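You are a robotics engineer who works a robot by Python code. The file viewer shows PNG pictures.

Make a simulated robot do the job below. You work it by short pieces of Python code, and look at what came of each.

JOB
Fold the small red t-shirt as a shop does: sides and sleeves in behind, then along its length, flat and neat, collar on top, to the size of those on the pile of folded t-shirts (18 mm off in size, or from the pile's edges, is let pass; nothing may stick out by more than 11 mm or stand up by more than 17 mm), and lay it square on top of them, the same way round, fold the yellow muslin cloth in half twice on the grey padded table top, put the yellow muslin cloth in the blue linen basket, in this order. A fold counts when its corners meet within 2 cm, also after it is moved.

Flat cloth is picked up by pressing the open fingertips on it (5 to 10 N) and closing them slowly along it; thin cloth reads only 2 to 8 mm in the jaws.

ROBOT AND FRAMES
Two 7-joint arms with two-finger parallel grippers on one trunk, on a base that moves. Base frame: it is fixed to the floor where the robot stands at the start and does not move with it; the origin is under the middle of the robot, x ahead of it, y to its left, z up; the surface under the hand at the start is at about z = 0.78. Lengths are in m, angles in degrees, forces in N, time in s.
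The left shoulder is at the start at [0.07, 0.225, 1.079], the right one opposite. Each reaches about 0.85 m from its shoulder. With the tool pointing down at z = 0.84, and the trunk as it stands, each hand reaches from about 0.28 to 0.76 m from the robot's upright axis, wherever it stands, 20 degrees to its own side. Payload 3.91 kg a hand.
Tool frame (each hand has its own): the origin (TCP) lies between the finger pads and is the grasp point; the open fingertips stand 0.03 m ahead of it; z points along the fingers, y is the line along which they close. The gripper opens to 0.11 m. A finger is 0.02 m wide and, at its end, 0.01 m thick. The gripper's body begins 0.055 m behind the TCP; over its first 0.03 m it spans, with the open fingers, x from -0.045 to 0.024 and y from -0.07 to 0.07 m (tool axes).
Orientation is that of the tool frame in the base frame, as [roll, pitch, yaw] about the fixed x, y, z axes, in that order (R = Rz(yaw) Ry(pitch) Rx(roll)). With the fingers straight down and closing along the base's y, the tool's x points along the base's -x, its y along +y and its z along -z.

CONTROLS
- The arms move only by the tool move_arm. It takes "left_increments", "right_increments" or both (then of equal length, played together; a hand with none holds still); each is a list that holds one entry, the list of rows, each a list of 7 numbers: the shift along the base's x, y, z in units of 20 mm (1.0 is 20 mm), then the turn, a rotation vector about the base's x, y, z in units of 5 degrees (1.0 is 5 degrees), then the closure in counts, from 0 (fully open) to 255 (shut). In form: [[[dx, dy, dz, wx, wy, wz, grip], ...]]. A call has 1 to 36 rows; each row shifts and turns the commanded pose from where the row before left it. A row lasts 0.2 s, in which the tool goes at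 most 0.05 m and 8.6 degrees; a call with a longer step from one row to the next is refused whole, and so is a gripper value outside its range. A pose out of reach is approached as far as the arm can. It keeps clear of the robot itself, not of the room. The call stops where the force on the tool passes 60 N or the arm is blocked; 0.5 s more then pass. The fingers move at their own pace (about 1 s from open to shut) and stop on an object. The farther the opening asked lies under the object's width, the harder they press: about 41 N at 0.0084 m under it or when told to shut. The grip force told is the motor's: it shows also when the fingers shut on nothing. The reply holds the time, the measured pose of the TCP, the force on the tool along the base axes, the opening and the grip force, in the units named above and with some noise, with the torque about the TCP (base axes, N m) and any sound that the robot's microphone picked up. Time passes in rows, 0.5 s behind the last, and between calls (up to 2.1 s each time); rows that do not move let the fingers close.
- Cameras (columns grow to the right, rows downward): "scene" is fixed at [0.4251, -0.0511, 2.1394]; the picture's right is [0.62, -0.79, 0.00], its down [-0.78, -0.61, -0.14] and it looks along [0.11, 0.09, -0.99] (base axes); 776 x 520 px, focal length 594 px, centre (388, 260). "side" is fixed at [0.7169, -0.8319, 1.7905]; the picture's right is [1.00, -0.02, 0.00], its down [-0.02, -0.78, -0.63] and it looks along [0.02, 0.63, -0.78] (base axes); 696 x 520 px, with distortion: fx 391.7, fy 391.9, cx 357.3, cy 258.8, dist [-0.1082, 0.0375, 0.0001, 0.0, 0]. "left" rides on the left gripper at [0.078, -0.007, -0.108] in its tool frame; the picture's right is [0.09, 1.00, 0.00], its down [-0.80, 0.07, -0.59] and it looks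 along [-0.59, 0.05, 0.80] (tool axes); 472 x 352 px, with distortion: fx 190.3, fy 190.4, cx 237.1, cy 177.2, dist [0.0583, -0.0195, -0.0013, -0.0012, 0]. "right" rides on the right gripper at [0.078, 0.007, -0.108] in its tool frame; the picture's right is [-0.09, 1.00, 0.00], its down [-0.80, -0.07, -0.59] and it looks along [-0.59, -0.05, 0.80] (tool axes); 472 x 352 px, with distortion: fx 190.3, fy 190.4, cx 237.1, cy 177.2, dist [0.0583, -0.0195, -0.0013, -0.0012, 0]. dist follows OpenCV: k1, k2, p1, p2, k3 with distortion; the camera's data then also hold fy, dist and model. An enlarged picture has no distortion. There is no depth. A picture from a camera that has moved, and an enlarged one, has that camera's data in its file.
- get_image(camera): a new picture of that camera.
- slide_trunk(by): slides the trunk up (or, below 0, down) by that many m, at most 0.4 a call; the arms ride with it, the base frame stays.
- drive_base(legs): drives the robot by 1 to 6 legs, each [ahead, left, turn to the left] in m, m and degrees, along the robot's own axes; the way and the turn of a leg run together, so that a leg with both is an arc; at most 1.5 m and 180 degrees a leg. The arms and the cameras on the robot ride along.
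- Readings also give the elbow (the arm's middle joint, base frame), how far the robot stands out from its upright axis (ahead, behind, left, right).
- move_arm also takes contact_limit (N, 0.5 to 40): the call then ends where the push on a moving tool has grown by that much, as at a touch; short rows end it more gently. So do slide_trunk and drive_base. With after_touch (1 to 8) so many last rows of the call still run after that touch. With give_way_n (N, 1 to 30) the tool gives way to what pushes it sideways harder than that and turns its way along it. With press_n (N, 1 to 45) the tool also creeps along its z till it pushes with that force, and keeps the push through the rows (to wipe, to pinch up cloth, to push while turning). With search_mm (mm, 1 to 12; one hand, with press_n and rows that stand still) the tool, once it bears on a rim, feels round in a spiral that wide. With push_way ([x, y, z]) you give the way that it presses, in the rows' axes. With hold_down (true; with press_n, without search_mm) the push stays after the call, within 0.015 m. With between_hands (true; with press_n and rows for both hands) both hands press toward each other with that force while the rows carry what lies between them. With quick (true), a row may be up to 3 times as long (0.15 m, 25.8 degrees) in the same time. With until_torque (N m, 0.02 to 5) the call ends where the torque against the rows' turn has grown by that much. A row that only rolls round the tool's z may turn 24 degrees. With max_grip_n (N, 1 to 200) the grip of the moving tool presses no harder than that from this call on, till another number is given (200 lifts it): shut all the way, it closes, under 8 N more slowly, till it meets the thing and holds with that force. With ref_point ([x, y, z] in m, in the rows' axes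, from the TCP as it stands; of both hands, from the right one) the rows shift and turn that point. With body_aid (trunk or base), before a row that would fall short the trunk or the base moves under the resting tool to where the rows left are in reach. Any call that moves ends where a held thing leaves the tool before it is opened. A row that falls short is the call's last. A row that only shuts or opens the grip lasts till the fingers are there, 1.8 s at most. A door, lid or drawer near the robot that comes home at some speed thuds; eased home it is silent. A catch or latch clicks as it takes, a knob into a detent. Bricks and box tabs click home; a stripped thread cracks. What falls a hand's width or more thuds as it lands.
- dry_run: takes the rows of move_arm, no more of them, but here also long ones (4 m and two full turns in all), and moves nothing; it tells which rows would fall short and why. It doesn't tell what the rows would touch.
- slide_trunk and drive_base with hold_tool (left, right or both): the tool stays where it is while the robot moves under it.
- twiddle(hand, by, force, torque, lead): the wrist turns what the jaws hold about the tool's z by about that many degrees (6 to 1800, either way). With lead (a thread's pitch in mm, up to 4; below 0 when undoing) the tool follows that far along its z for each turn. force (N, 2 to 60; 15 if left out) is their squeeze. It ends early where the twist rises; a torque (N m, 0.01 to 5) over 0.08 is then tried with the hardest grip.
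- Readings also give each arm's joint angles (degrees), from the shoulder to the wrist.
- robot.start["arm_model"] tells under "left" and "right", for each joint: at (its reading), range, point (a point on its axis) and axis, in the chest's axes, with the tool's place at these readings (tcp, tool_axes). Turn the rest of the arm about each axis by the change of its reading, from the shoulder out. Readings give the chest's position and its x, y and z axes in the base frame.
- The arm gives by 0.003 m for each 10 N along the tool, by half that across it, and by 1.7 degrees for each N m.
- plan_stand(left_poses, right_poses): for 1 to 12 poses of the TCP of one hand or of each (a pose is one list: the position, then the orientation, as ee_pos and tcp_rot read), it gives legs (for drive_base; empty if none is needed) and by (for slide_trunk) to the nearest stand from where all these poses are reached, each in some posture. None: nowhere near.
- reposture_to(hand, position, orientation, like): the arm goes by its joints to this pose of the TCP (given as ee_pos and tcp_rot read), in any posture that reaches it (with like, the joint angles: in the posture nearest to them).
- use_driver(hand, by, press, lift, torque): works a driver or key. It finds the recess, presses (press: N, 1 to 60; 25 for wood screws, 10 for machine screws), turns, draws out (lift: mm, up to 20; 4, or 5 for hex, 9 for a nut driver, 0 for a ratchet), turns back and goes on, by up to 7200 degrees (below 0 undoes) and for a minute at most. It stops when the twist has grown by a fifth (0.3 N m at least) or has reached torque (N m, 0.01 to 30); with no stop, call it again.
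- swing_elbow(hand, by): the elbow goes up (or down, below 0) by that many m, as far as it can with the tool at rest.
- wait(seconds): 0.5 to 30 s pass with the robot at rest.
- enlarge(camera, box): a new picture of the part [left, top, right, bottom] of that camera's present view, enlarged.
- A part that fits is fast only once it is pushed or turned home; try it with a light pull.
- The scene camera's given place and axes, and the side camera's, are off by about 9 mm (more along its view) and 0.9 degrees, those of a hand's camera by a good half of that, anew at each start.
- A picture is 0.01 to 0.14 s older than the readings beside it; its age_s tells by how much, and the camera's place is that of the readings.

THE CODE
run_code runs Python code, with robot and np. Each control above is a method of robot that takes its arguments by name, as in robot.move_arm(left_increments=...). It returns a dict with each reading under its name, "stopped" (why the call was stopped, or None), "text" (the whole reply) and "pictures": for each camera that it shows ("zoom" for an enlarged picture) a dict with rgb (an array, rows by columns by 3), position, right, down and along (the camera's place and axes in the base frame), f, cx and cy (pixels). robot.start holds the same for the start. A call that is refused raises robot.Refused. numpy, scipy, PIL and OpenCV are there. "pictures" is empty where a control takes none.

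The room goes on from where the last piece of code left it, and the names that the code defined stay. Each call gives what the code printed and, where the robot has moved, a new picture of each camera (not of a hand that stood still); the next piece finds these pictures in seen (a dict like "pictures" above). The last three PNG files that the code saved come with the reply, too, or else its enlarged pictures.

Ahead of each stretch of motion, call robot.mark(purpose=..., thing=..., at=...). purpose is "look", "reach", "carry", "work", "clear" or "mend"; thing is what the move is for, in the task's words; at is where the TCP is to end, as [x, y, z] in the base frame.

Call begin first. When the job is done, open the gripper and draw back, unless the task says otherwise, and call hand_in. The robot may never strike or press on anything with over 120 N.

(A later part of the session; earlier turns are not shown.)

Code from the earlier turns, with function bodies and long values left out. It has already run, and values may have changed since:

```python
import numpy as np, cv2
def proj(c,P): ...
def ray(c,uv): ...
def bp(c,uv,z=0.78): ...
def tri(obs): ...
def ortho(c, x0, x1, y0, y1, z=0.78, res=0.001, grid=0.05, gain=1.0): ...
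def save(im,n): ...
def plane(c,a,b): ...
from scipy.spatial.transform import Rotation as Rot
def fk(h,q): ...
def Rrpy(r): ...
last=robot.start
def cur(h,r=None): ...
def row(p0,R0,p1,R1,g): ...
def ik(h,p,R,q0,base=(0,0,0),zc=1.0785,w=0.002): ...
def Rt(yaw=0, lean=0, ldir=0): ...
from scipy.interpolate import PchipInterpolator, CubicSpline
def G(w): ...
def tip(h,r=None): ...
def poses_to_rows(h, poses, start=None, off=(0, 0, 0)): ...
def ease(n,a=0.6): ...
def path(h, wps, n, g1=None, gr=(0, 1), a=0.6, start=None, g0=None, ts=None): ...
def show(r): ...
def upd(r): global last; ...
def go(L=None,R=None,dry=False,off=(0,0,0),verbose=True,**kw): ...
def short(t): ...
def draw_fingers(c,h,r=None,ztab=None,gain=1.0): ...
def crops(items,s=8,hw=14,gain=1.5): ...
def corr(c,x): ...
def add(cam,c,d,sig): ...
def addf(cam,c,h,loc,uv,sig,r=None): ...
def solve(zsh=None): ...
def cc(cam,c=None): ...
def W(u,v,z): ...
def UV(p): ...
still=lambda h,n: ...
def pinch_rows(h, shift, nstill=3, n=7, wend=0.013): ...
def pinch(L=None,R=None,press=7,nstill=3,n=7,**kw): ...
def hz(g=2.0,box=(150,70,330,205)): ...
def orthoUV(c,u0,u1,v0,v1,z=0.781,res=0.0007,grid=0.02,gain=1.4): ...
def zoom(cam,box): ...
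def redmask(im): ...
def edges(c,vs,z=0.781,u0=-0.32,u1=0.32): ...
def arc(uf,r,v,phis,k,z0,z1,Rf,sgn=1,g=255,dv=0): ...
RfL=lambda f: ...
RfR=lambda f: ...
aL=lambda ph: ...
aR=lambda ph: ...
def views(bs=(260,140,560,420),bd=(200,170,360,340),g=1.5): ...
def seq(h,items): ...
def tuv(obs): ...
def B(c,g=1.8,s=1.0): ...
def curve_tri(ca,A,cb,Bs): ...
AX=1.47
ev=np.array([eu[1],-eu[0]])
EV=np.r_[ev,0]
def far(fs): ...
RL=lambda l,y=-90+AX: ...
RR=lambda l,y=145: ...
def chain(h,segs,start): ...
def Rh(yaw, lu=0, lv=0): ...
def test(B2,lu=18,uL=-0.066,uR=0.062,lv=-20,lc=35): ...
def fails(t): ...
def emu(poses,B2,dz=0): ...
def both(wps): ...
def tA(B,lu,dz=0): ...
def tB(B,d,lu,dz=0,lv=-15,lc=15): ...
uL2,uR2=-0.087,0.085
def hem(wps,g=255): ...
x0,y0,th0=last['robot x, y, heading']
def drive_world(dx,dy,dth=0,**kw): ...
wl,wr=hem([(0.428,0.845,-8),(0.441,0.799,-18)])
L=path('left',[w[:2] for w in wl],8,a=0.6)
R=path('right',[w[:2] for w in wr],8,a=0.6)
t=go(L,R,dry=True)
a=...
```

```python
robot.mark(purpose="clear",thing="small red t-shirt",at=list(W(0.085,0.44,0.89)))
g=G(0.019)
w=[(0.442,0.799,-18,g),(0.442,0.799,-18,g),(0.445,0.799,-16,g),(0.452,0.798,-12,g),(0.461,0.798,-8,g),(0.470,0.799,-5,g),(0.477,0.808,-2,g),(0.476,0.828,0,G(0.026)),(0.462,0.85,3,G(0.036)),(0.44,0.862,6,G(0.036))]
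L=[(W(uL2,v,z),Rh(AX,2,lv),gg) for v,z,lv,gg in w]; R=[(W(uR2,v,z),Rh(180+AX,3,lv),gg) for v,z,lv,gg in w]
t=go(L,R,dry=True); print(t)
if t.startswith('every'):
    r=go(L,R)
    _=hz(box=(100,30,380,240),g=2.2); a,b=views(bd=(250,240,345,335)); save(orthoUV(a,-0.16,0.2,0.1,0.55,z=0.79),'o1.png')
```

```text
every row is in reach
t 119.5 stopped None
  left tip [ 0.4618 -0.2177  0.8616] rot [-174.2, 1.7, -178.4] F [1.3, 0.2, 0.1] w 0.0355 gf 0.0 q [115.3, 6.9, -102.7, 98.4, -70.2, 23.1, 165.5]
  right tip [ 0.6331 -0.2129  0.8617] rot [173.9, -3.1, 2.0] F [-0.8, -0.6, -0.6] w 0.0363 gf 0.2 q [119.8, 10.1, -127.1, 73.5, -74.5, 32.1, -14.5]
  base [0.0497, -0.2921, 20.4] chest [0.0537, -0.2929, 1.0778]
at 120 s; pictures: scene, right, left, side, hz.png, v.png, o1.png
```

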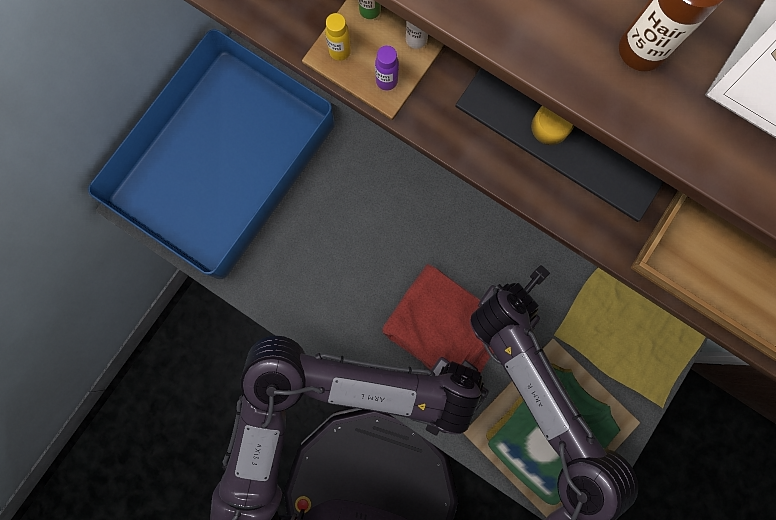

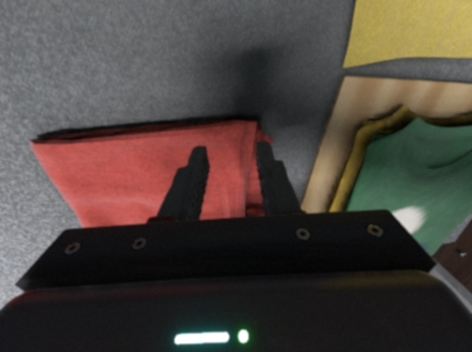

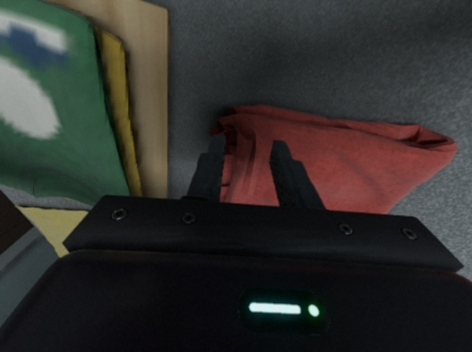

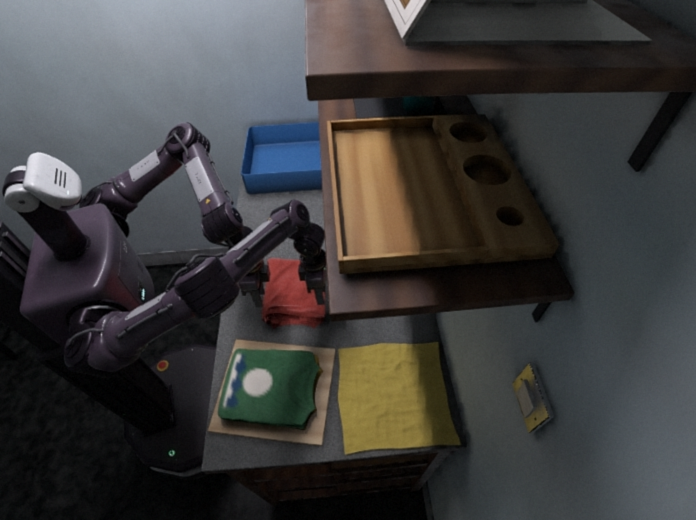

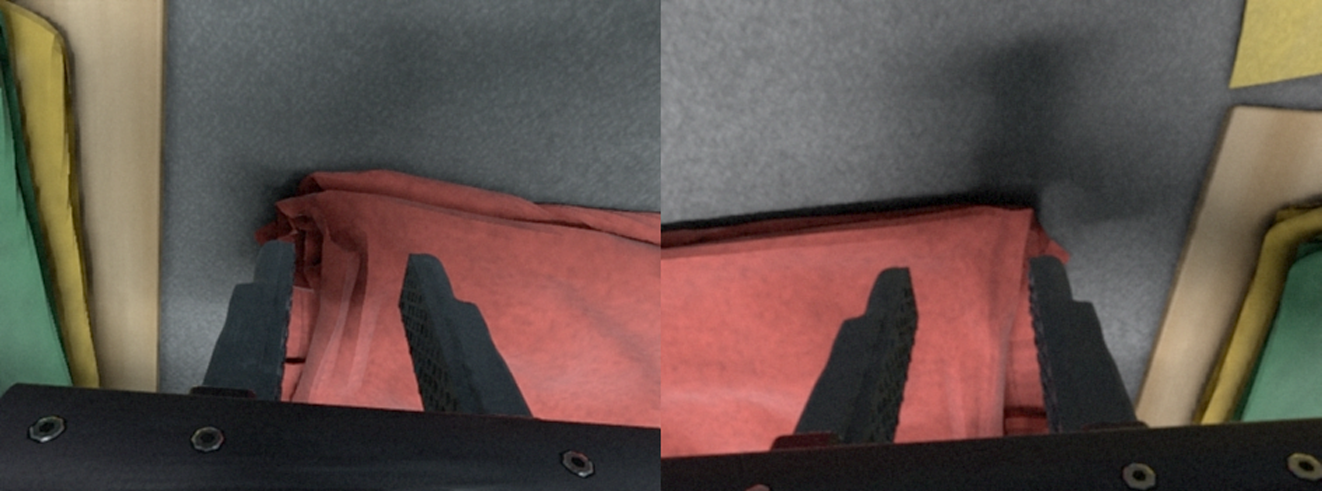

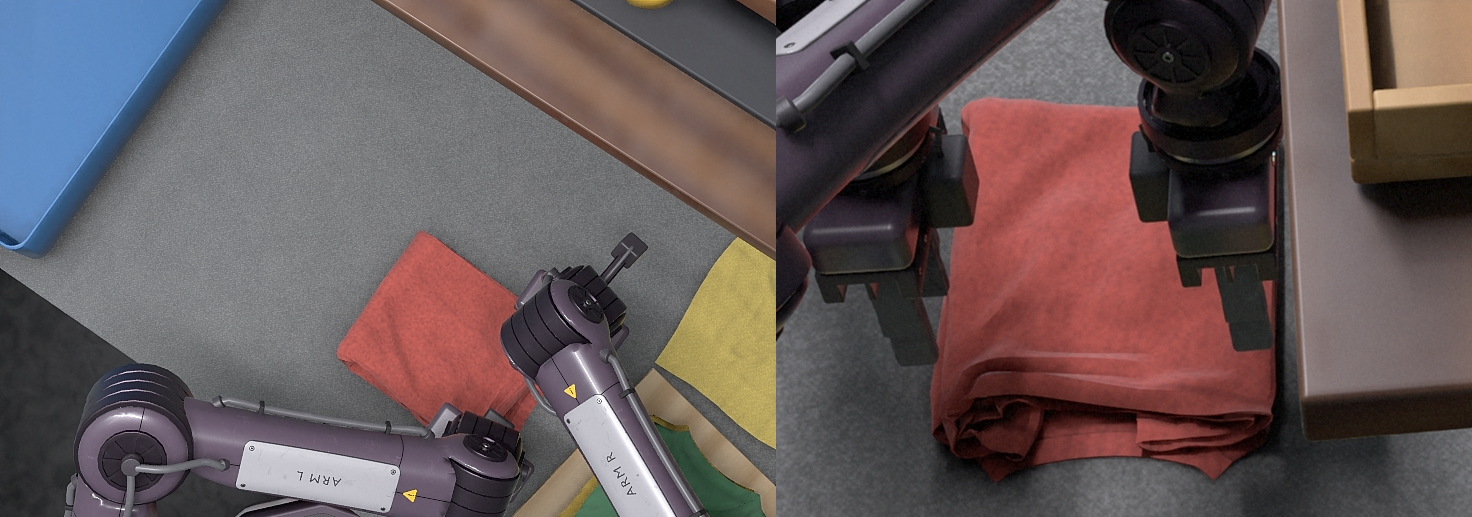

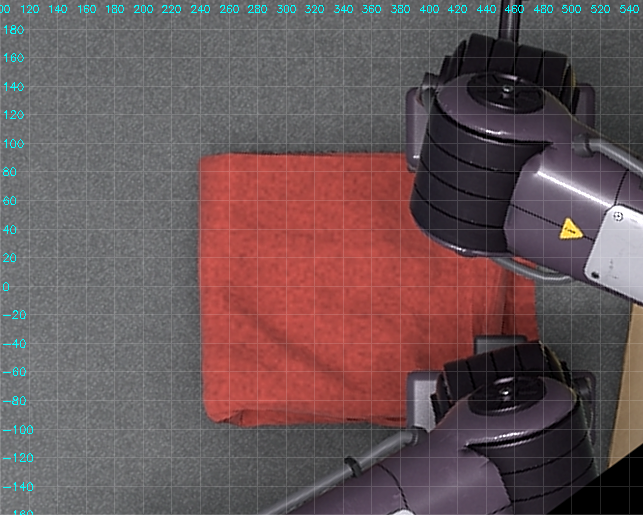

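```python
PA=-4.8; Pc=np.array([0.506,-0.452]); es=np.array([np.cos(np.radians(PA)),np.sin(np.radians(PA))]); et=np.array([-es[1],es[0]])
def pair(c,z,ang,lv,half=0.083,lu=(2,3),g=255):
    # c: midpoint; ang: heading of the line from the left hand to the right hand; lv: lean of the fingers toward the side that was +v
    a=np.radians(ang); d=np.array([np.cos(a),np.sin(a),0]); Rz=Rot.from_euler('z',ang-AX,degrees=True); m=np.r_[c,z]
    return (m-half*d,Rz*Rh(AX,lu[0],lv),g),(m+half*d,Rz*Rh(180+AX,lu[1],lv),g)
def pseq(items,**kw):
    P=[pair(*it,**kw) for it in items]; return [p[0] for p in P],[p[1] for p in P]
w2=lambda u,v:W(u,v,0)[:2]
x0,y0,th0=last['robot x, y, heading']
for d in (0.14,0.17):
    B2=(x0-ev[0]*d,y0-ev[1]*d,th0)
    L,R=pseq([(w2(0,0.255),0.83,AX,17),(w2(0,0.255),0.785,AX,17),(w2(0,0.30),0.87,AX,8),(w2(0,0.33),0.95,AX,0),(w2(0,0.33),1.02,-5,0),(w2(0,0.32),1.06,-20,-5),(w2(0,0.30),1.085,-35,-12),(w2(0.01,0.27),1.09,-50,-20),(w2(0.03,0.24),1.09,-62,-28),(w2(0.06,0.21),1.09,-70,-35)])
    print(d,B2,fails(go(emu(L,B2),emu(R,B2),dry=True)))
S=lambda s,t=0:Pc+es*(s-0.122)+et*t
for bx in (-0.04,-0.08,-0.12):
  for lv in (-25,-38):
    B3=(bx,-0.452+(0.506-bx)*np.tan(np.radians(4.8)),PA)
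    L,R=pseq([(S(0.2),1.09,-70,-30),(S(0.27),1.08,PA-90,-35),(S(0.2),1.0,PA-90,-35),(S(0.12),0.93,PA-90,lv),(S(0.06),0.87,PA-90,lv),(S(0.026),0.835,PA-90,lv),(S(-0.02),0.84,PA-90,lv+10)],lu=(0,0))
    print(B3,lv,fails(go(emu(L,B3),emu(R,B3),dry=True)))
```

```text
0.14 (np.float64(0.046108506445101095), np.float64(-0.15214607481729883), 20.4) {}
0.17 (np.float64(0.04533890068333704), np.float64(-0.12215594799243429), 20.4) {}
(-0.04, np.float64(-0.4061510989914633), -4.8) -25 {}
(-0.04, np.float64(-0.4061510989914633), -4.8) -38 {}
(-0.08, np.float64(-0.40279220514468406), -4.8) -25 {}
(-0.08, np.float64(-0.40279220514468406), -4.8) -38 {}
(-0.12, np.float64(-0.39943331129790477), -4.8) -25 {}
(-0.12, np.float64(-0.39943331129790477), -4.8) -38 {}
at 120 s; pictures: scene, side
```

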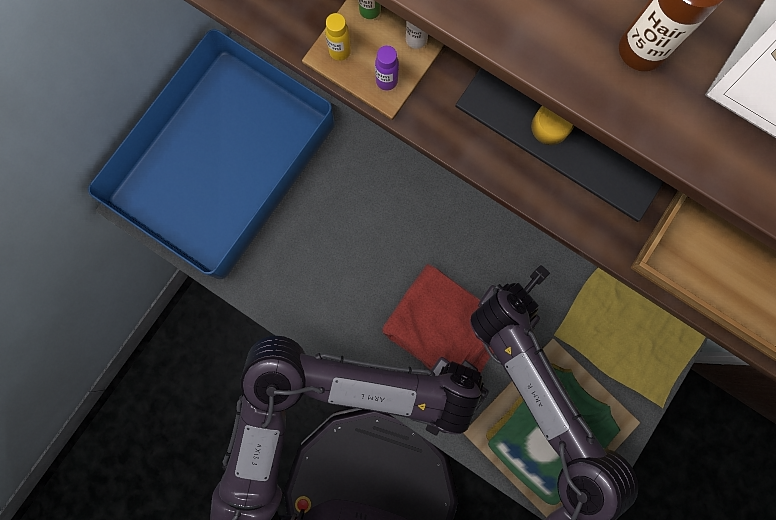

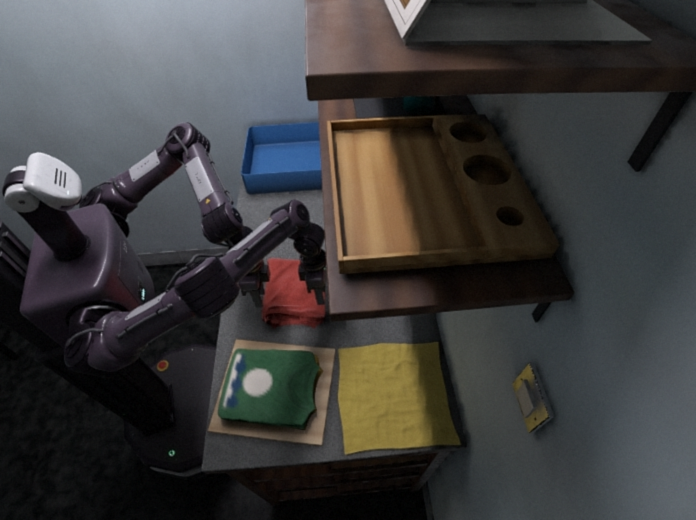

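```python
print('tray corner',tri([(cc('scene'),(633,266)),(cc('side'),(328,121))]))
robot.mark(purpose="reach",thing="small red t-shirt",at=list(W(0.083,0.25,0.83)))
r=drive_world(*(-ev*0.15))
uL3,uR3=-0.082,0.082
L=path('left',[(W(uL3,0.262,0.84),Rh(AX,2,14)),(W(uL3,0.257,0.815),Rh(AX,2,17))],5)
R=path('right',[(W(uR3,0.258,0.84),Rh(180+AX,3,14)),(W(uR3,0.252,0.812),Rh(180+AX,3,17))],5)
t=go(L,R,dry=True); print(t)
if t.startswith('every') and r['stopped'] is None:
    r=go(L,R)
    zl=zoom('left',(140,60,340,210)); zr=zoom('right',(135,60,335,210))
    save(cv2.resize(np.hstack([draw_fingers(zl,'left',ztab=0.788,gain=2.2),draw_fingers(zr,'right',ztab=0.788,gain=1.6)]),None,fx=1.5,fy=1.5),'o1.png')
    save(np.hstack([orthoUV(zl,-0.13,-0.01,0.2,0.31,z=0.79,res=0.0002,grid=0.01,gain=2.2),orthoUV(zr,0.01,0.13,0.2,0.31,z=0.788,res=0.0002,grid=0.01,gain=1.6)]),'o2.png')
    save(B(zoom('side',(255,245,335,335)),1.7,1.4),'o3.png')
    print(UV(tip('left')),UV(tip('right')))
```

```text
tray corner (array([ 0.6836, -0.2279,  1.427 ]), [array([ 0.2, -0.4]), array([-0.2,  0.1])])
t 121.5 stopped None
  left tip [ 0.4575 -0.0666  0.8616] rot [-174.2, 1.7, -178.3] F [2.0, 1.6, -0.8] w 0.0355 gf 0.0 q [115.3, 6.9, -102.7, 98.4, -70.2, 23.1, 165.6]
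  right tip [ 0.6288 -0.0618  0.8617] rot [173.9, -3.1, 2.0] F [-0.1, 0.7, -0.9] w 0.0363 gf 0.0 q [119.8, 10.1, -127.1, 73.6, -74.5, 32.1, -14.4]
  base [0.0428, -0.1422, 20.0] chest [0.0494, -0.1417, 1.0778]
every row is in reach
t 123.6 stopped None
  left tip [ 0.462  -0.0376  0.815 ] rot [-163.1, 1.7, -178.0] F [1.6, 3.5, -1.0] w 0.0355 gf 0.1 q [106.5, 19.8, -105.3, 102.9, -60.5, 17.9, 158.5]
  right tip [ 0.6261 -0.0286  0.8123] rot [163.0, -2.9, 2.5] F [-1.5, 0.3, -1.0] w 0.0363 gf 0.0 q [111.9, -10.5, -139.9, 54.8, -76.2, 41.4, -16.5]
  base [0.0428, -0.1422, 20.0] chest [0.0493, -0.141, 1.0777]
[[-0.0822  0.258 ]] [[0.0822 0.2532]]
at 124 s; pictures: scene, right, left, side, o1.png, o2.png, o3.png
```

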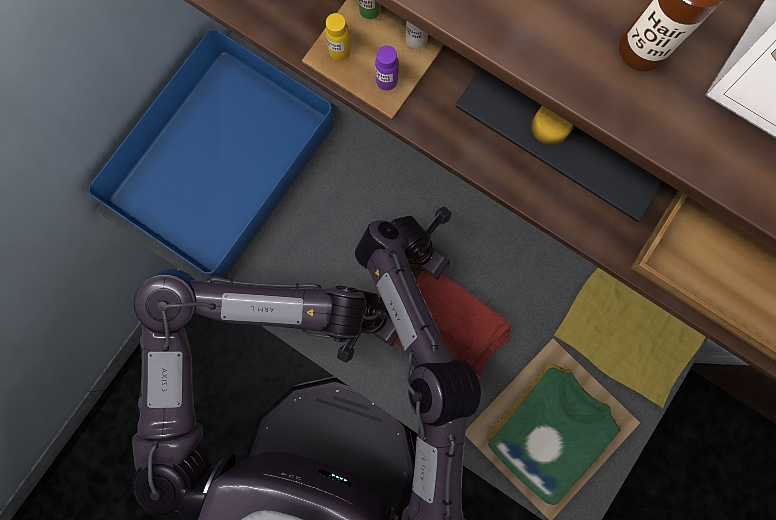

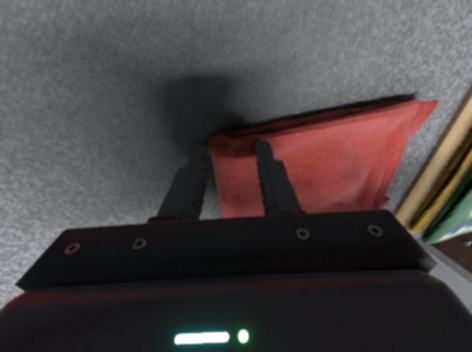

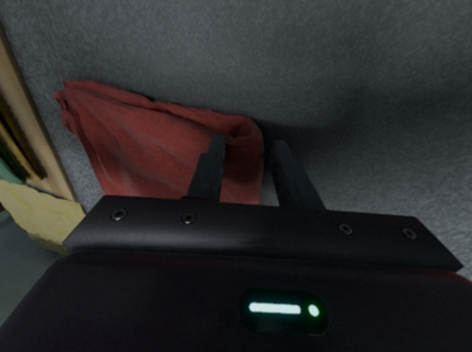

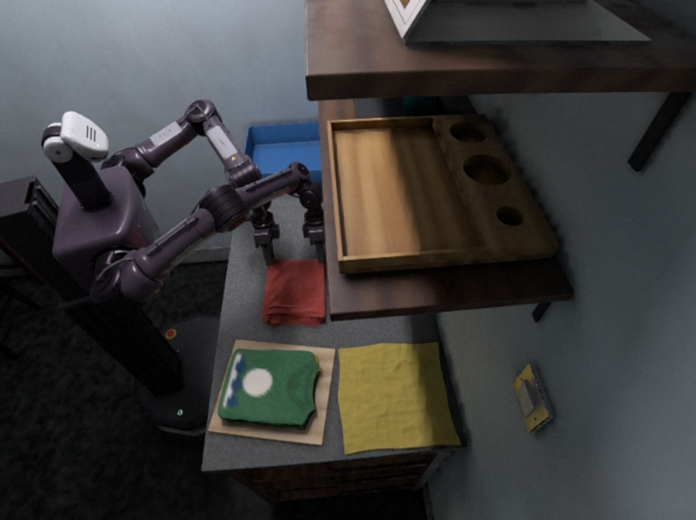

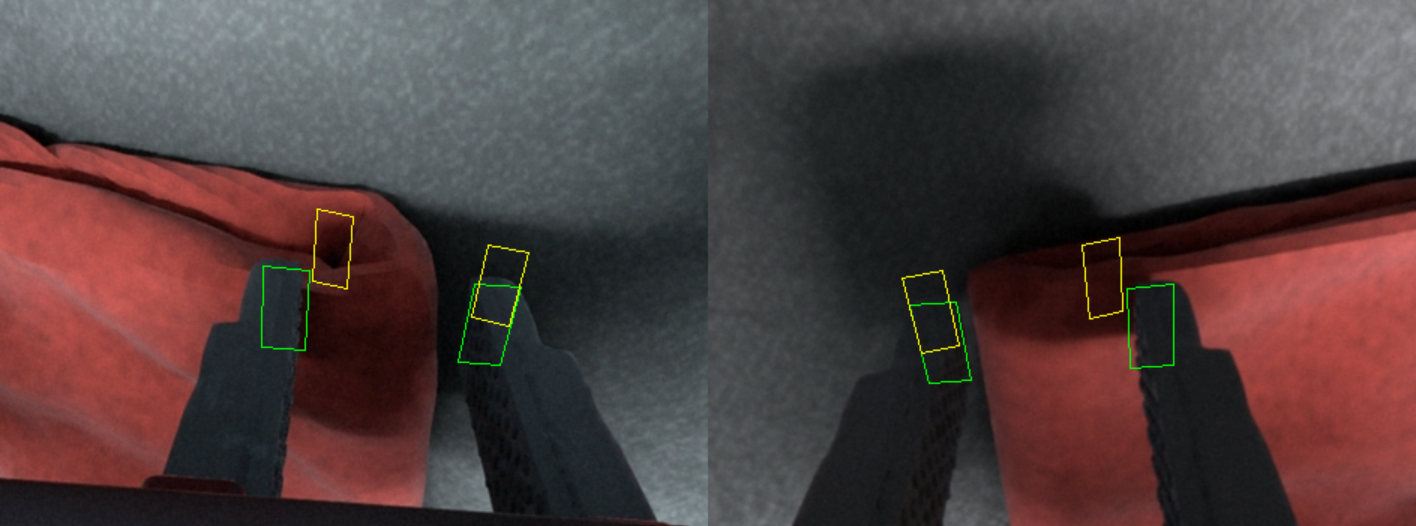

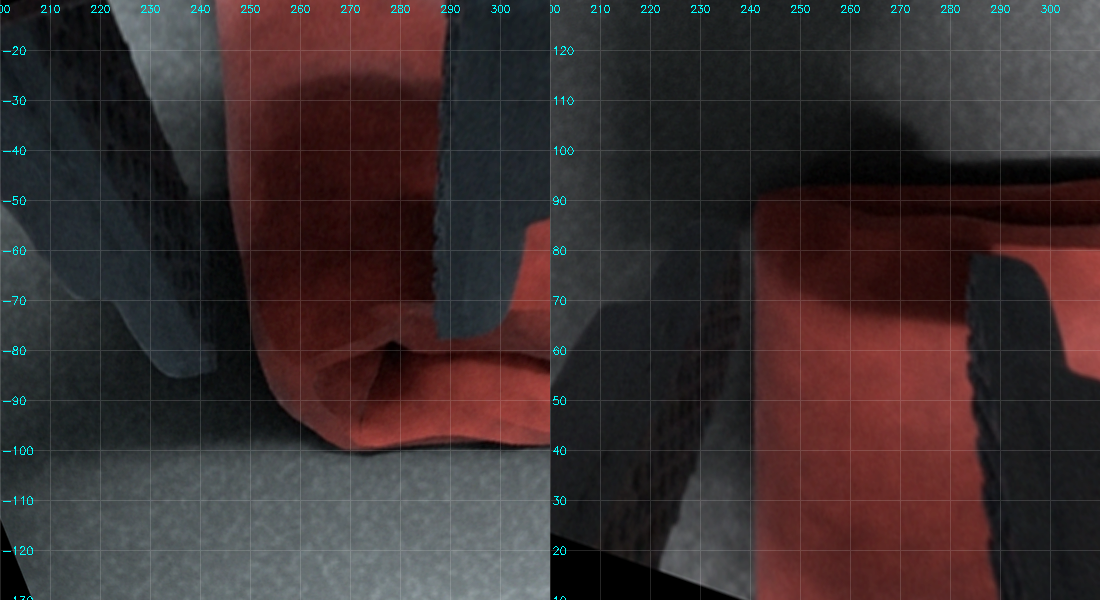

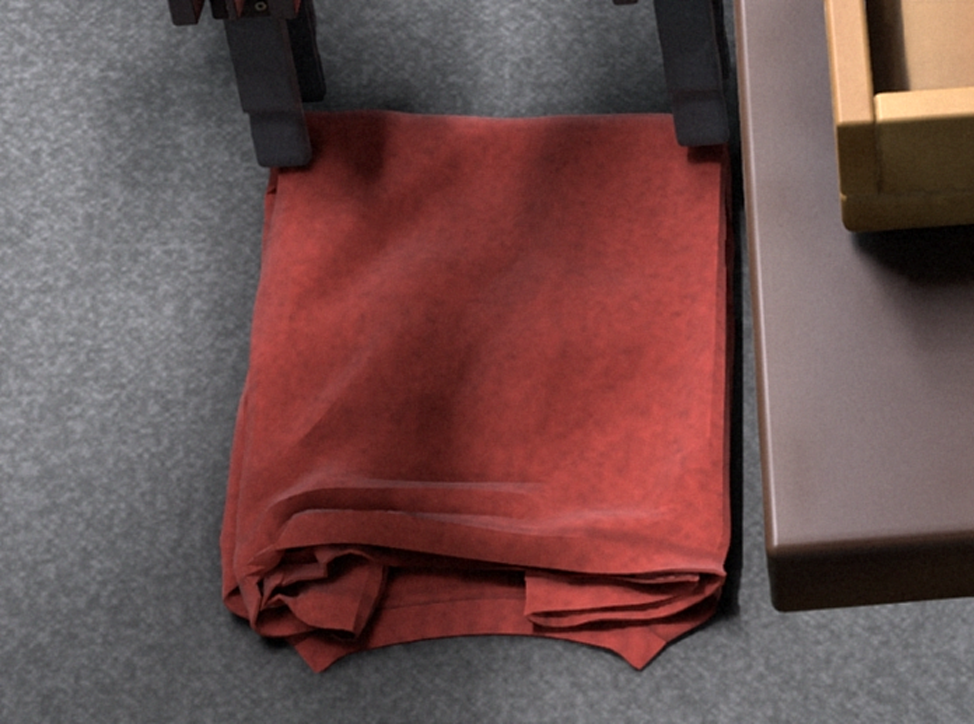

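```python
robot.mark(purpose="reach",thing="small red t-shirt",at=list(W(0.081,0.26,0.82)))
L=path('left',[(W(-0.082,0.2625,0.805),Rh(AX,2,19)),(W(-0.082,0.2625,0.793),Rh(AX,2,20))],4)
R=path('right',[(W(0.081,0.255,0.803),Rh(180+AX,3,16)),(W(0.081,0.255,0.790),Rh(180+AX,3,16))],4)
t=go(L,R,dry=True); print(t)
r=go(L,R)
ax=lambda l:EV*np.cos(np.radians(l))+np.array([0,0,np.sin(np.radians(l))])
r=pinch(ax(20)*0.8,ax(16)*0.8,press=8,nstill=7,n=5,push_way=[0,0,-1])
print(UV(tip('left')),UV(tip('right')))
_=hz(box=(150,75,330,210),g=2.4); save(B(zoom('side',(255,245,335,335)),1.7,1.4),'o3.png')
```

```text
every row is in reach
t 124.8 stopped None
  left tip [ 0.4628 -0.0417  0.7937] rot [-160.0, 2.1, -178.0] F [2.9, 0.9, 0.3] w 0.0355 gf 0.2 q [102.8, 21.4, -106.0, 103.0, -56.9, 15.5, 156.6]
  right tip [ 0.6251 -0.0301  0.7894] rot [163.8, -2.7, 1.9] F [-1.1, -0.7, 1.2] w 0.0363 gf 0.0 q [109.6, -9.0, -138.8, 55.9, -74.2, 38.6, -14.2]
  base [0.0428, -0.1422, 20.0] chest [0.0494, -0.1408, 1.0777]
t 128.6 stopped None
  left tip [ 0.4636 -0.0508  0.7891] rot [-159.7, 2.5, -177.5] F [3.5, 5.5, 8.9] w 0.0086 gf 16.0 q [101.6, 20.1, -105.6, 102.3, -56.6, 14.0, 157.5]
  right tip [ 0.6243 -0.0394  0.7861] rot [164.0, -2.8, 2.5] F [-1.0, 4.7, 7.5] w 0.0066 gf 18.6 q [110.1, -6.4, -137.8, 59.2, -73.4, 36.4, -13.7]
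  base [0.0428, -0.1421, 20.0] chest [0.0476, -0.1399, 1.0778]
[[-0.0809  0.2713]] [[0.08  0.264]]
at 130 s; pictures: scene, right, left, side, hz.png, o3.png
```

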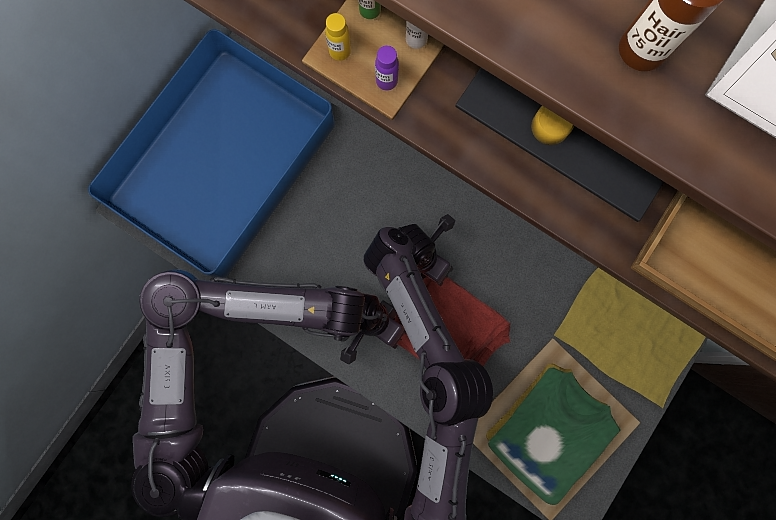

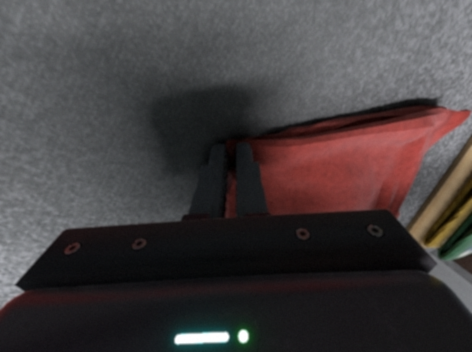

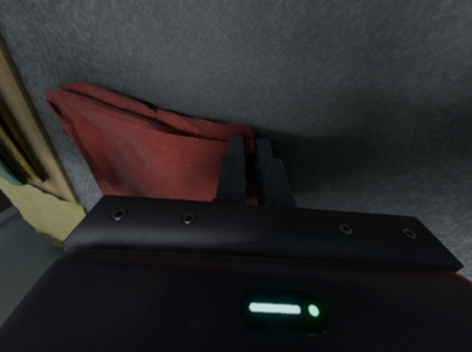

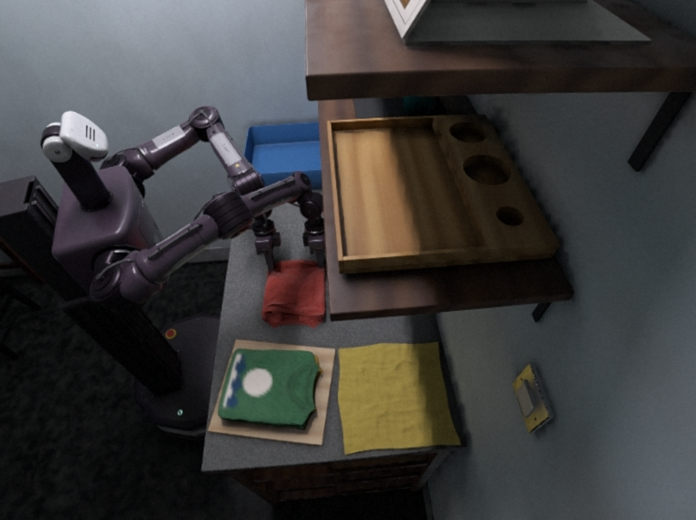

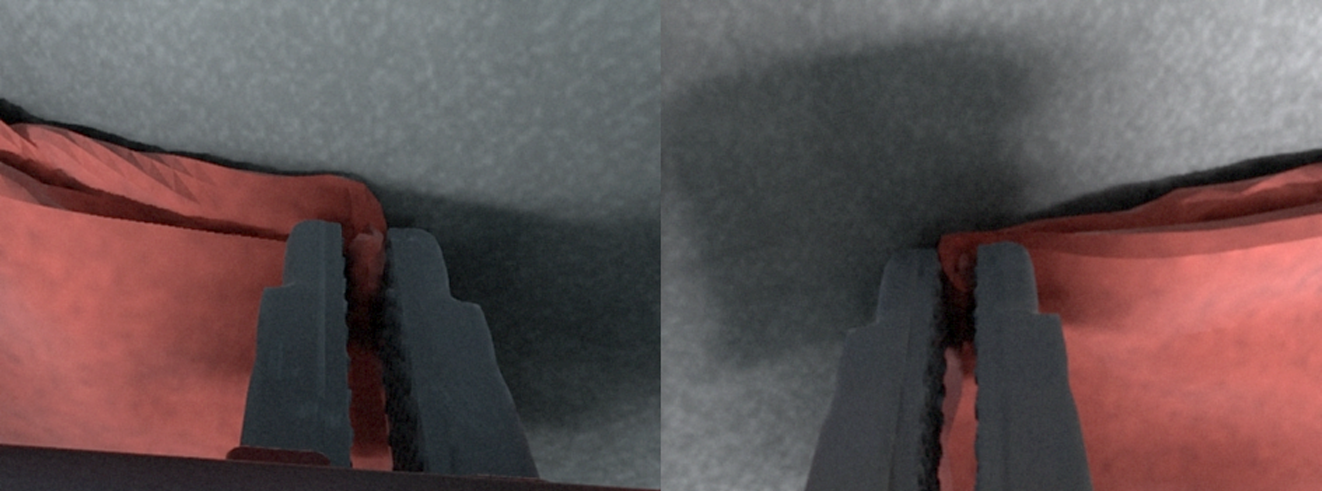

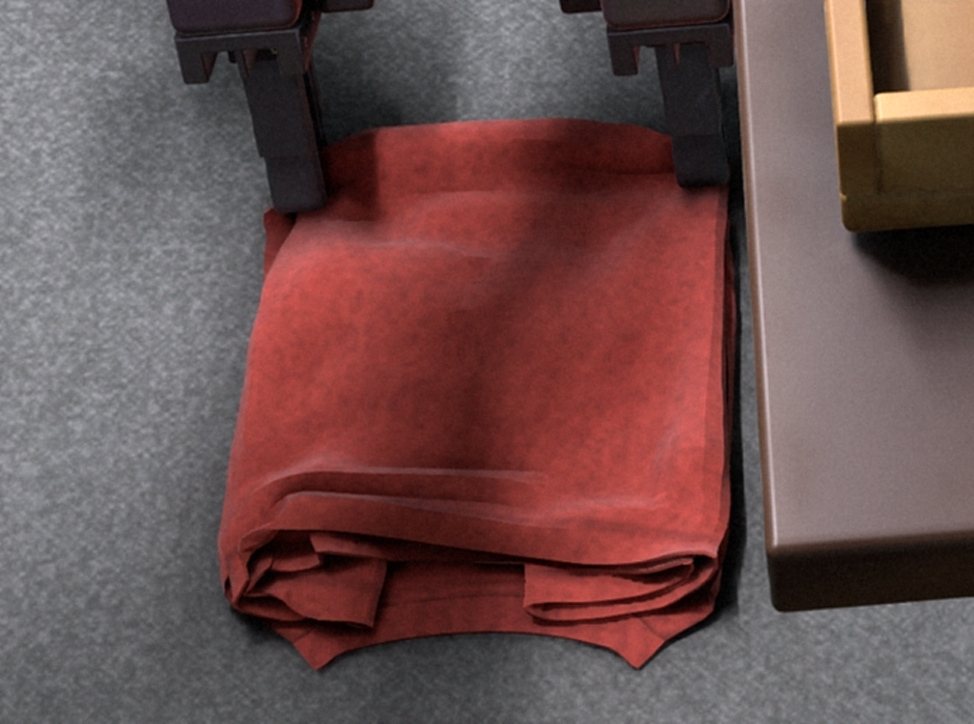

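```python
def pair(c,z,ang,lv,off=(0,0),half=0.0815,lu=(2,3),g=255):
    # off: (horizontal toward the former +v side, vertical) offset of the left tip; the right gets the opposite
    a=np.radians(ang); d=np.array([np.cos(a),np.sin(a),0]); Rz=Rot.from_euler('z',ang-AX,degrees=True); m=np.r_[c,z]
    o=off[0]*np.array([d[1],-d[0],0])+np.array([0,0,off[1]])
    return (m-half*d+o,Rz*Rh(AX,lu[0],lv),g),(m+half*d-o,Rz*Rh(180+AX,lu[1],lv),g)
def ppath(keys,n,a=0.6,ts=None,**kw):
    # keys: (x,y,z,ang,lv,offh,offz); smooth in these, so the spacing stays fixed
    K=np.array(keys,float)
    if ts is None:
        d=np.sqrt((np.diff(K[:,:3],axis=0)**2).sum(1)+(np.radians(np.diff(K[:,3]))*0.25)**2+(np.radians(np.diff(K[:,4]))*0.2)**2); ts=np.r_[0,np.cumsum(d)]/d.sum()
    f=PchipInterpolator(ts,K); P=[]
    for u in ease(n,a):
        k=f(min(u,1)); P.append(pair(k[:2],k[2],k[3],k[4],(k[5],k[6]),**kw))
    return [p[0] for p in P],[p[1] for p in P]
keys=[(*w2(0,0.2676),0.7876,AX,18,0.0036,0.001),(*w2(0,0.285),0.86,AX,12,0.001,-0.002),(*w2(0,0.325),0.95,AX,5,0,-0.0035),(*w2(-0.005,0.35),1.025,AX-2,0,0,-0.0035),(*w2(-0.025,0.335),1.07,-22,-8,0,-0.0035),(*w2(-0.02,0.29),1.09,-48,-20,0,-0.0035),(*w2(0.01,0.23),1.095,-70,-32,0,-0.0035)]
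L,R=ppath(keys,26,a=0.5)
t=go(L,R,dry=True); print(t)
print('max wrist x,z',max((p-R_.apply([0,0,0.22]))[0] for p,R_,g in R),max((p-R_.apply([0,0,0.22]))[2] for p,R_,g in R))
if t.startswith('every'):
    robot.mark(purpose="carry",thing="small red t-shirt",at=list(R[-1][0]))
    r=go(L,R)
    _=hz(box=(60,0,420,270),g=2.2); save(B(zoom('side',(215,130,345,290)),1.7,1.5),'o3.png')
```

```text
every row is in reach
max wrist x,z 0.6151884396455722 1.3006461433081071
t 137.7 stopped None
  left tip [0.525  0.0668 1.0877] rot [147.9, 1.2, 109.0] F [1.8, 0.6, -1.4] w 0.007 gf 11.0 q [153.3, 16.1, -115.9, 100.7, -66.4, 26.3, 83.3]
  right tip [ 0.5816 -0.0862  1.0946] rot [-148.0, -2.5, -71.6] F [0.5, 0.7, -0.6] w 0.0051 gf 40.9 q [153.5, 28.8, -116.4, 105.1, -76.0, 22.6, 72.4]
  base [0.0428, -0.1422, 20.0] chest [0.0482, -0.1417, 1.0779]
at 139 s; pictures: scene, right, left, side, hz.png, o3.png
```

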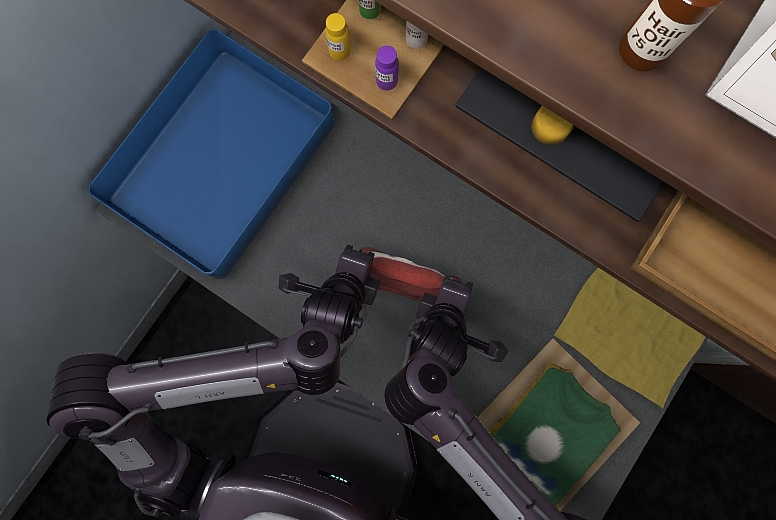

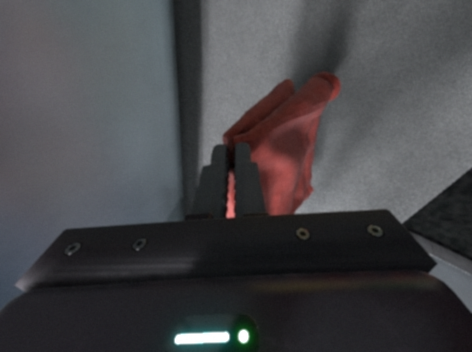

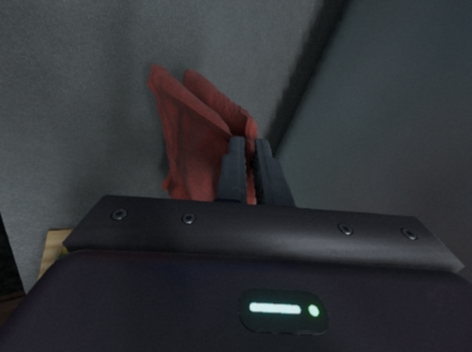

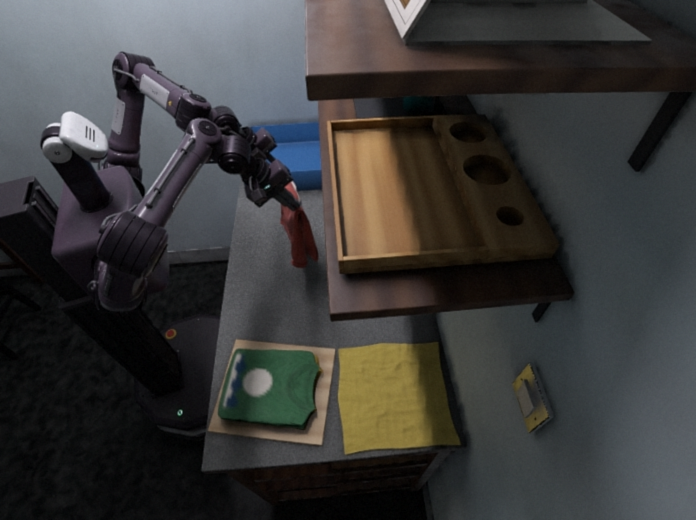

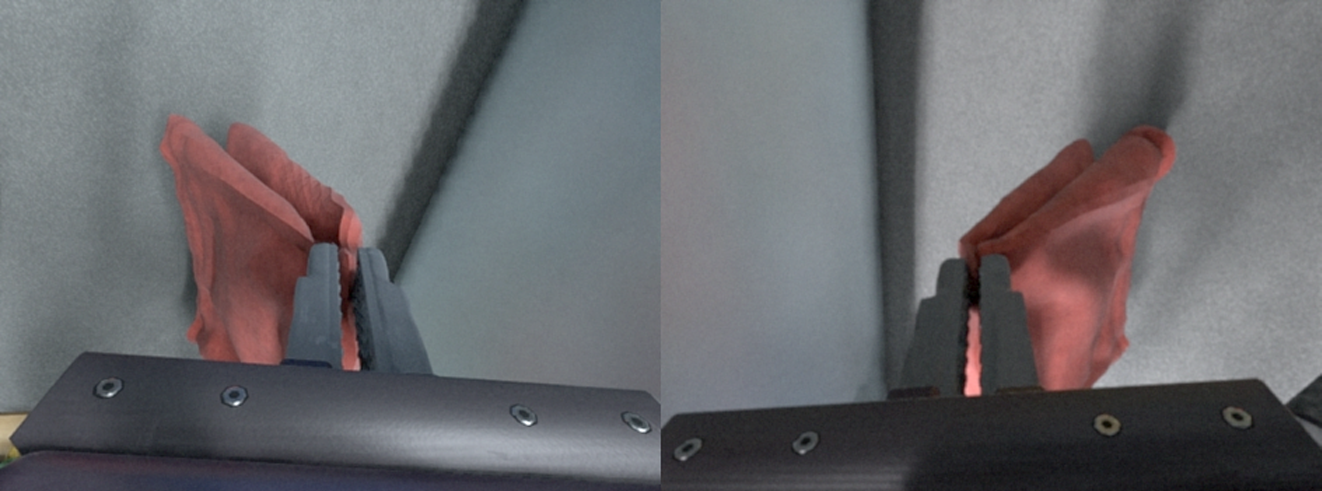

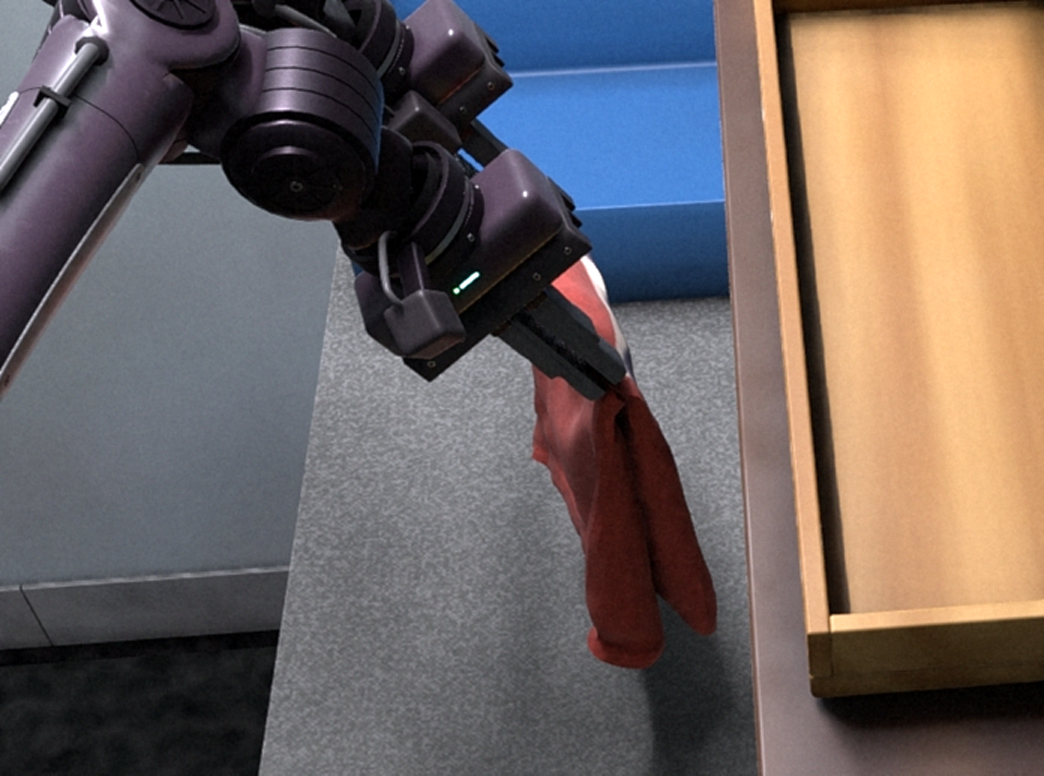

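```python
zr=zoom('right',(60,0,420,270)); zl=zoom('left',(60,0,420,270)); zd=zoom('side',(215,130,345,290))
print('hem R',tri([(zr,((1160-661)/1.4,128/1.4)),(zd,(628/1.5,667/1.5))]))
print('shoulder R',tri([(zr,((1085-661)/1.4,140/1.4)),(zd,(708/1.5,634/1.5))]))
print('hem L',tri([(zl,(170/1.4,117/1.4)),(zd,(535/1.5,460/1.5))]))
print('hem L (hands)',tri([(zl,(165/1.4,130/1.4)),(zr,((1127-661)/1.4,343/1.4))]))
print('hem R (hands)',tri([(zl,(190/1.4,335/1.4)),(zr,((1172-661)/1.4,145/1.4))]))
save(np.hstack([B(zoom('left',(130,40,280,200)),2.2,1.8),B(zoom('right',(200,50,350,210)),1.7,1.8)]),'o1.png')
save(B(zoom('scene',(345,230,475,320)),1.6,1.2),'o2.png')
```

```text
hem R (array([ 0.5689, -0.1248,  0.8831]), [array([-3.9,  0.4]), array([-3.6,  1.7])])
shoulder R (array([ 0.6187, -0.0979,  0.8805]), [array([-2.4,  0.7]), array([-2.2,  1.8])])
hem L (array([0.4995, 0.0761, 0.8683]), [array([-5.9,  0.4]), array([ 5.2, -2.4])])
hem L (hands) (array([0.4979, 0.0677, 0.8746]), [array([-3.9,  0.1]), array([-2.7, -0.3])])
hem R (hands) (array([ 0.554 , -0.1183,  0.8839]), [array([-1.6,  0.4]), array([-2.4,  0.1])])
at 139 s; pictures: o1.png, o2.png
```

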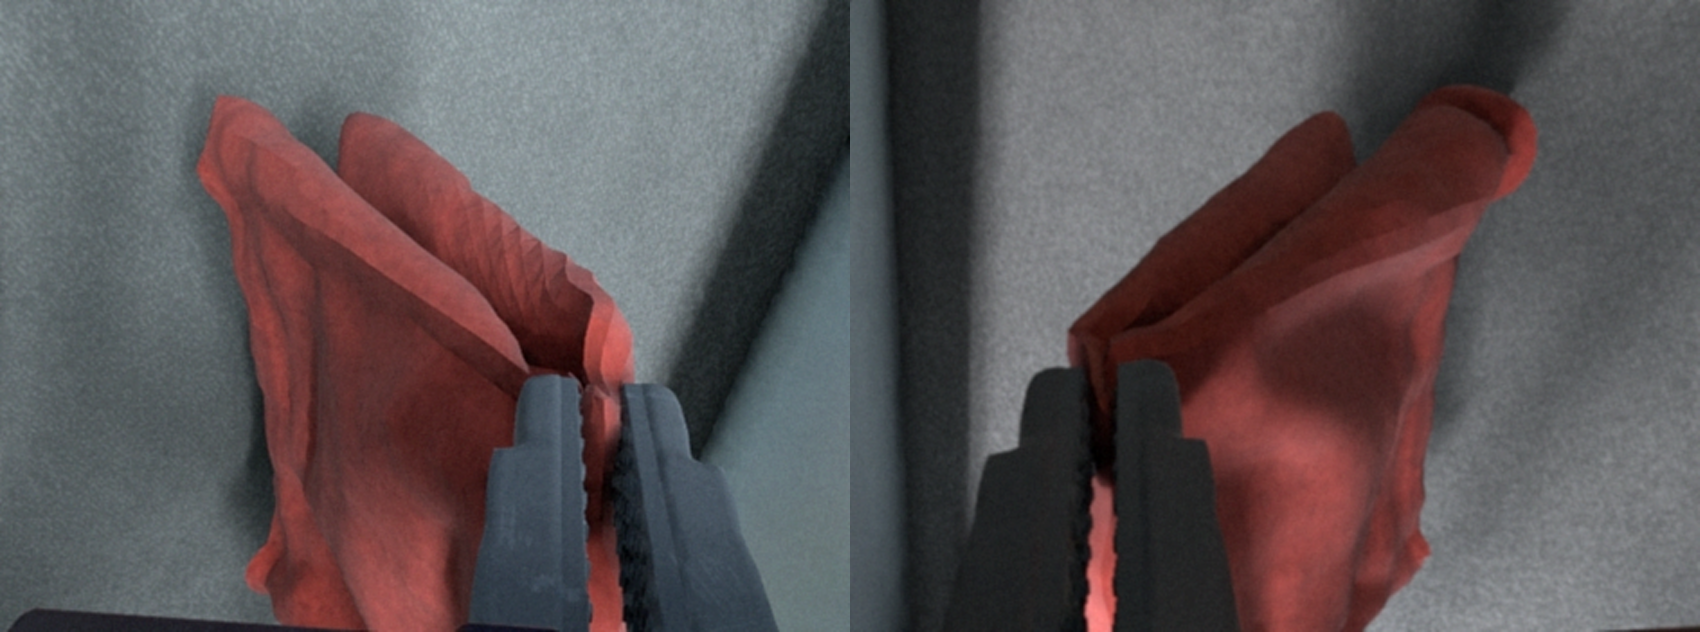

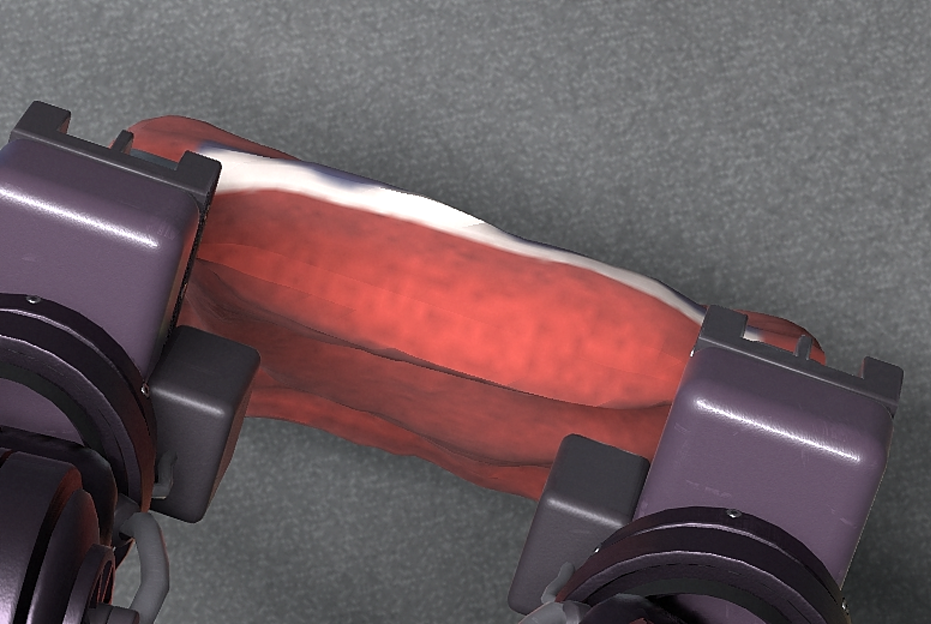

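```python
def drive_to(x,y,th,**kw):
    x0,y0,t0=last['robot x, y, heading']; d=np.radians(th-t0); m=np.radians((th+t0)/2); k=np.sinc(d/2/np.pi)
    dx,dy=(x-x0)/k,(y-y0)/k
    r=upd(robot.drive_base(legs=[[float(dx*np.cos(m)+dy*np.sin(m)),float(-dx*np.sin(m)+dy*np.cos(m)),float(th-t0)]],**kw)); show(r); return r
def pstate():
    a,b=tip('left'),tip('right'); m=(a+b)/2; return m,np.degrees(np.arctan2(b[1]-a[1],b[0]-a[0])),np.linalg.norm((b-a)[:2]),a[2]-b[2]
def ST(p): p=np.atleast_2d(p)[:,:2]-Pc; return np.stack([p@es+0.122,p@et],1)
robot.mark(purpose="carry",thing="small red t-shirt",at=[*S(0.27),1.11])
r=drive_to(-0.035,-0.395,PA)
m,ang,sp_,dz=pstate(); print(m,ang,sp_,dz,ST(m))
if r['stopped'] is None:
    keys=[(*m,ang,-32,0,-0.0035),(*S(0.21,0),1.088,PA-90,-34,0,-0.0035),(*S(0.285,0),1.072,PA-90,-35,0,-0.0035)]
    L,R=ppath(keys,10,a=0.9)
    t=go(L,R,dry=True); print(t)
    if t.startswith('every'):
        r=go(L,R); print(pstate(),ST(pstate()[0]))
        _=hz(box=(60,0,420,270),g=2.2); save(B(zoom('side',(200,270,380,450)),1.7,1.5),'o3.png')
```

```text
t 141.9 stopped None
  left tip [ 0.4898 -0.4071  1.0877] rot [147.9, 1.2, 83.9] F [1.4, -1.4, -0.6] w 0.007 gf 10.9 q [153.3, 16.1, -116.0, 100.7, -66.3, 26.3, 83.4]
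  right tip [ 0.4763 -0.5701  1.0946] rot [-148.0, -2.2, -96.8] F [2.5, 1.5, -1.0] w 0.0051 gf 41.1 q [153.4, 29.0, -116.4, 105.2, -76.0, 22.6, 72.6]
  base [-0.0365, -0.3942, -5.0] chest [-0.0305, -0.3937, 1.0779]
[ 0.483  -0.4886  1.0911] -94.74535003725897 0.16348924529874043 -0.006885393591726352 [[ 0.1022 -0.0384]]
every row is in reach
t 144.6 stopped None
  left tip [ 0.6754 -0.3838  1.0681] rot [144.8, 1.4, 84.1] F [2.5, -0.5, -1.3] w 0.007 gf 11.1 q [135.3, 6.9, -127.4, 65.0, -58.5, 24.3, 61.9]
  right tip [ 0.6619 -0.5458  1.0753] rot [-144.7, -2.6, -96.7] F [1.4, 0.7, 0.9] w 0.0051 gf 41.0 q [134.4, 6.0, -125.8, 61.7, -65.2, 22.1, 57.6]
  base [-0.0365, -0.3941, -5.0] chest [-0.0288, -0.3933, 1.0786]
(array([ 0.6687, -0.4648,  1.0717]), np.float64(-94.78038513669541), np.float64(0.16261798105337397), np.float64(-0.007248106165281598)) [[0.2852 0.0009]]
at 146 s; pictures: scene, right, left, side, hz.png, o3.png
```

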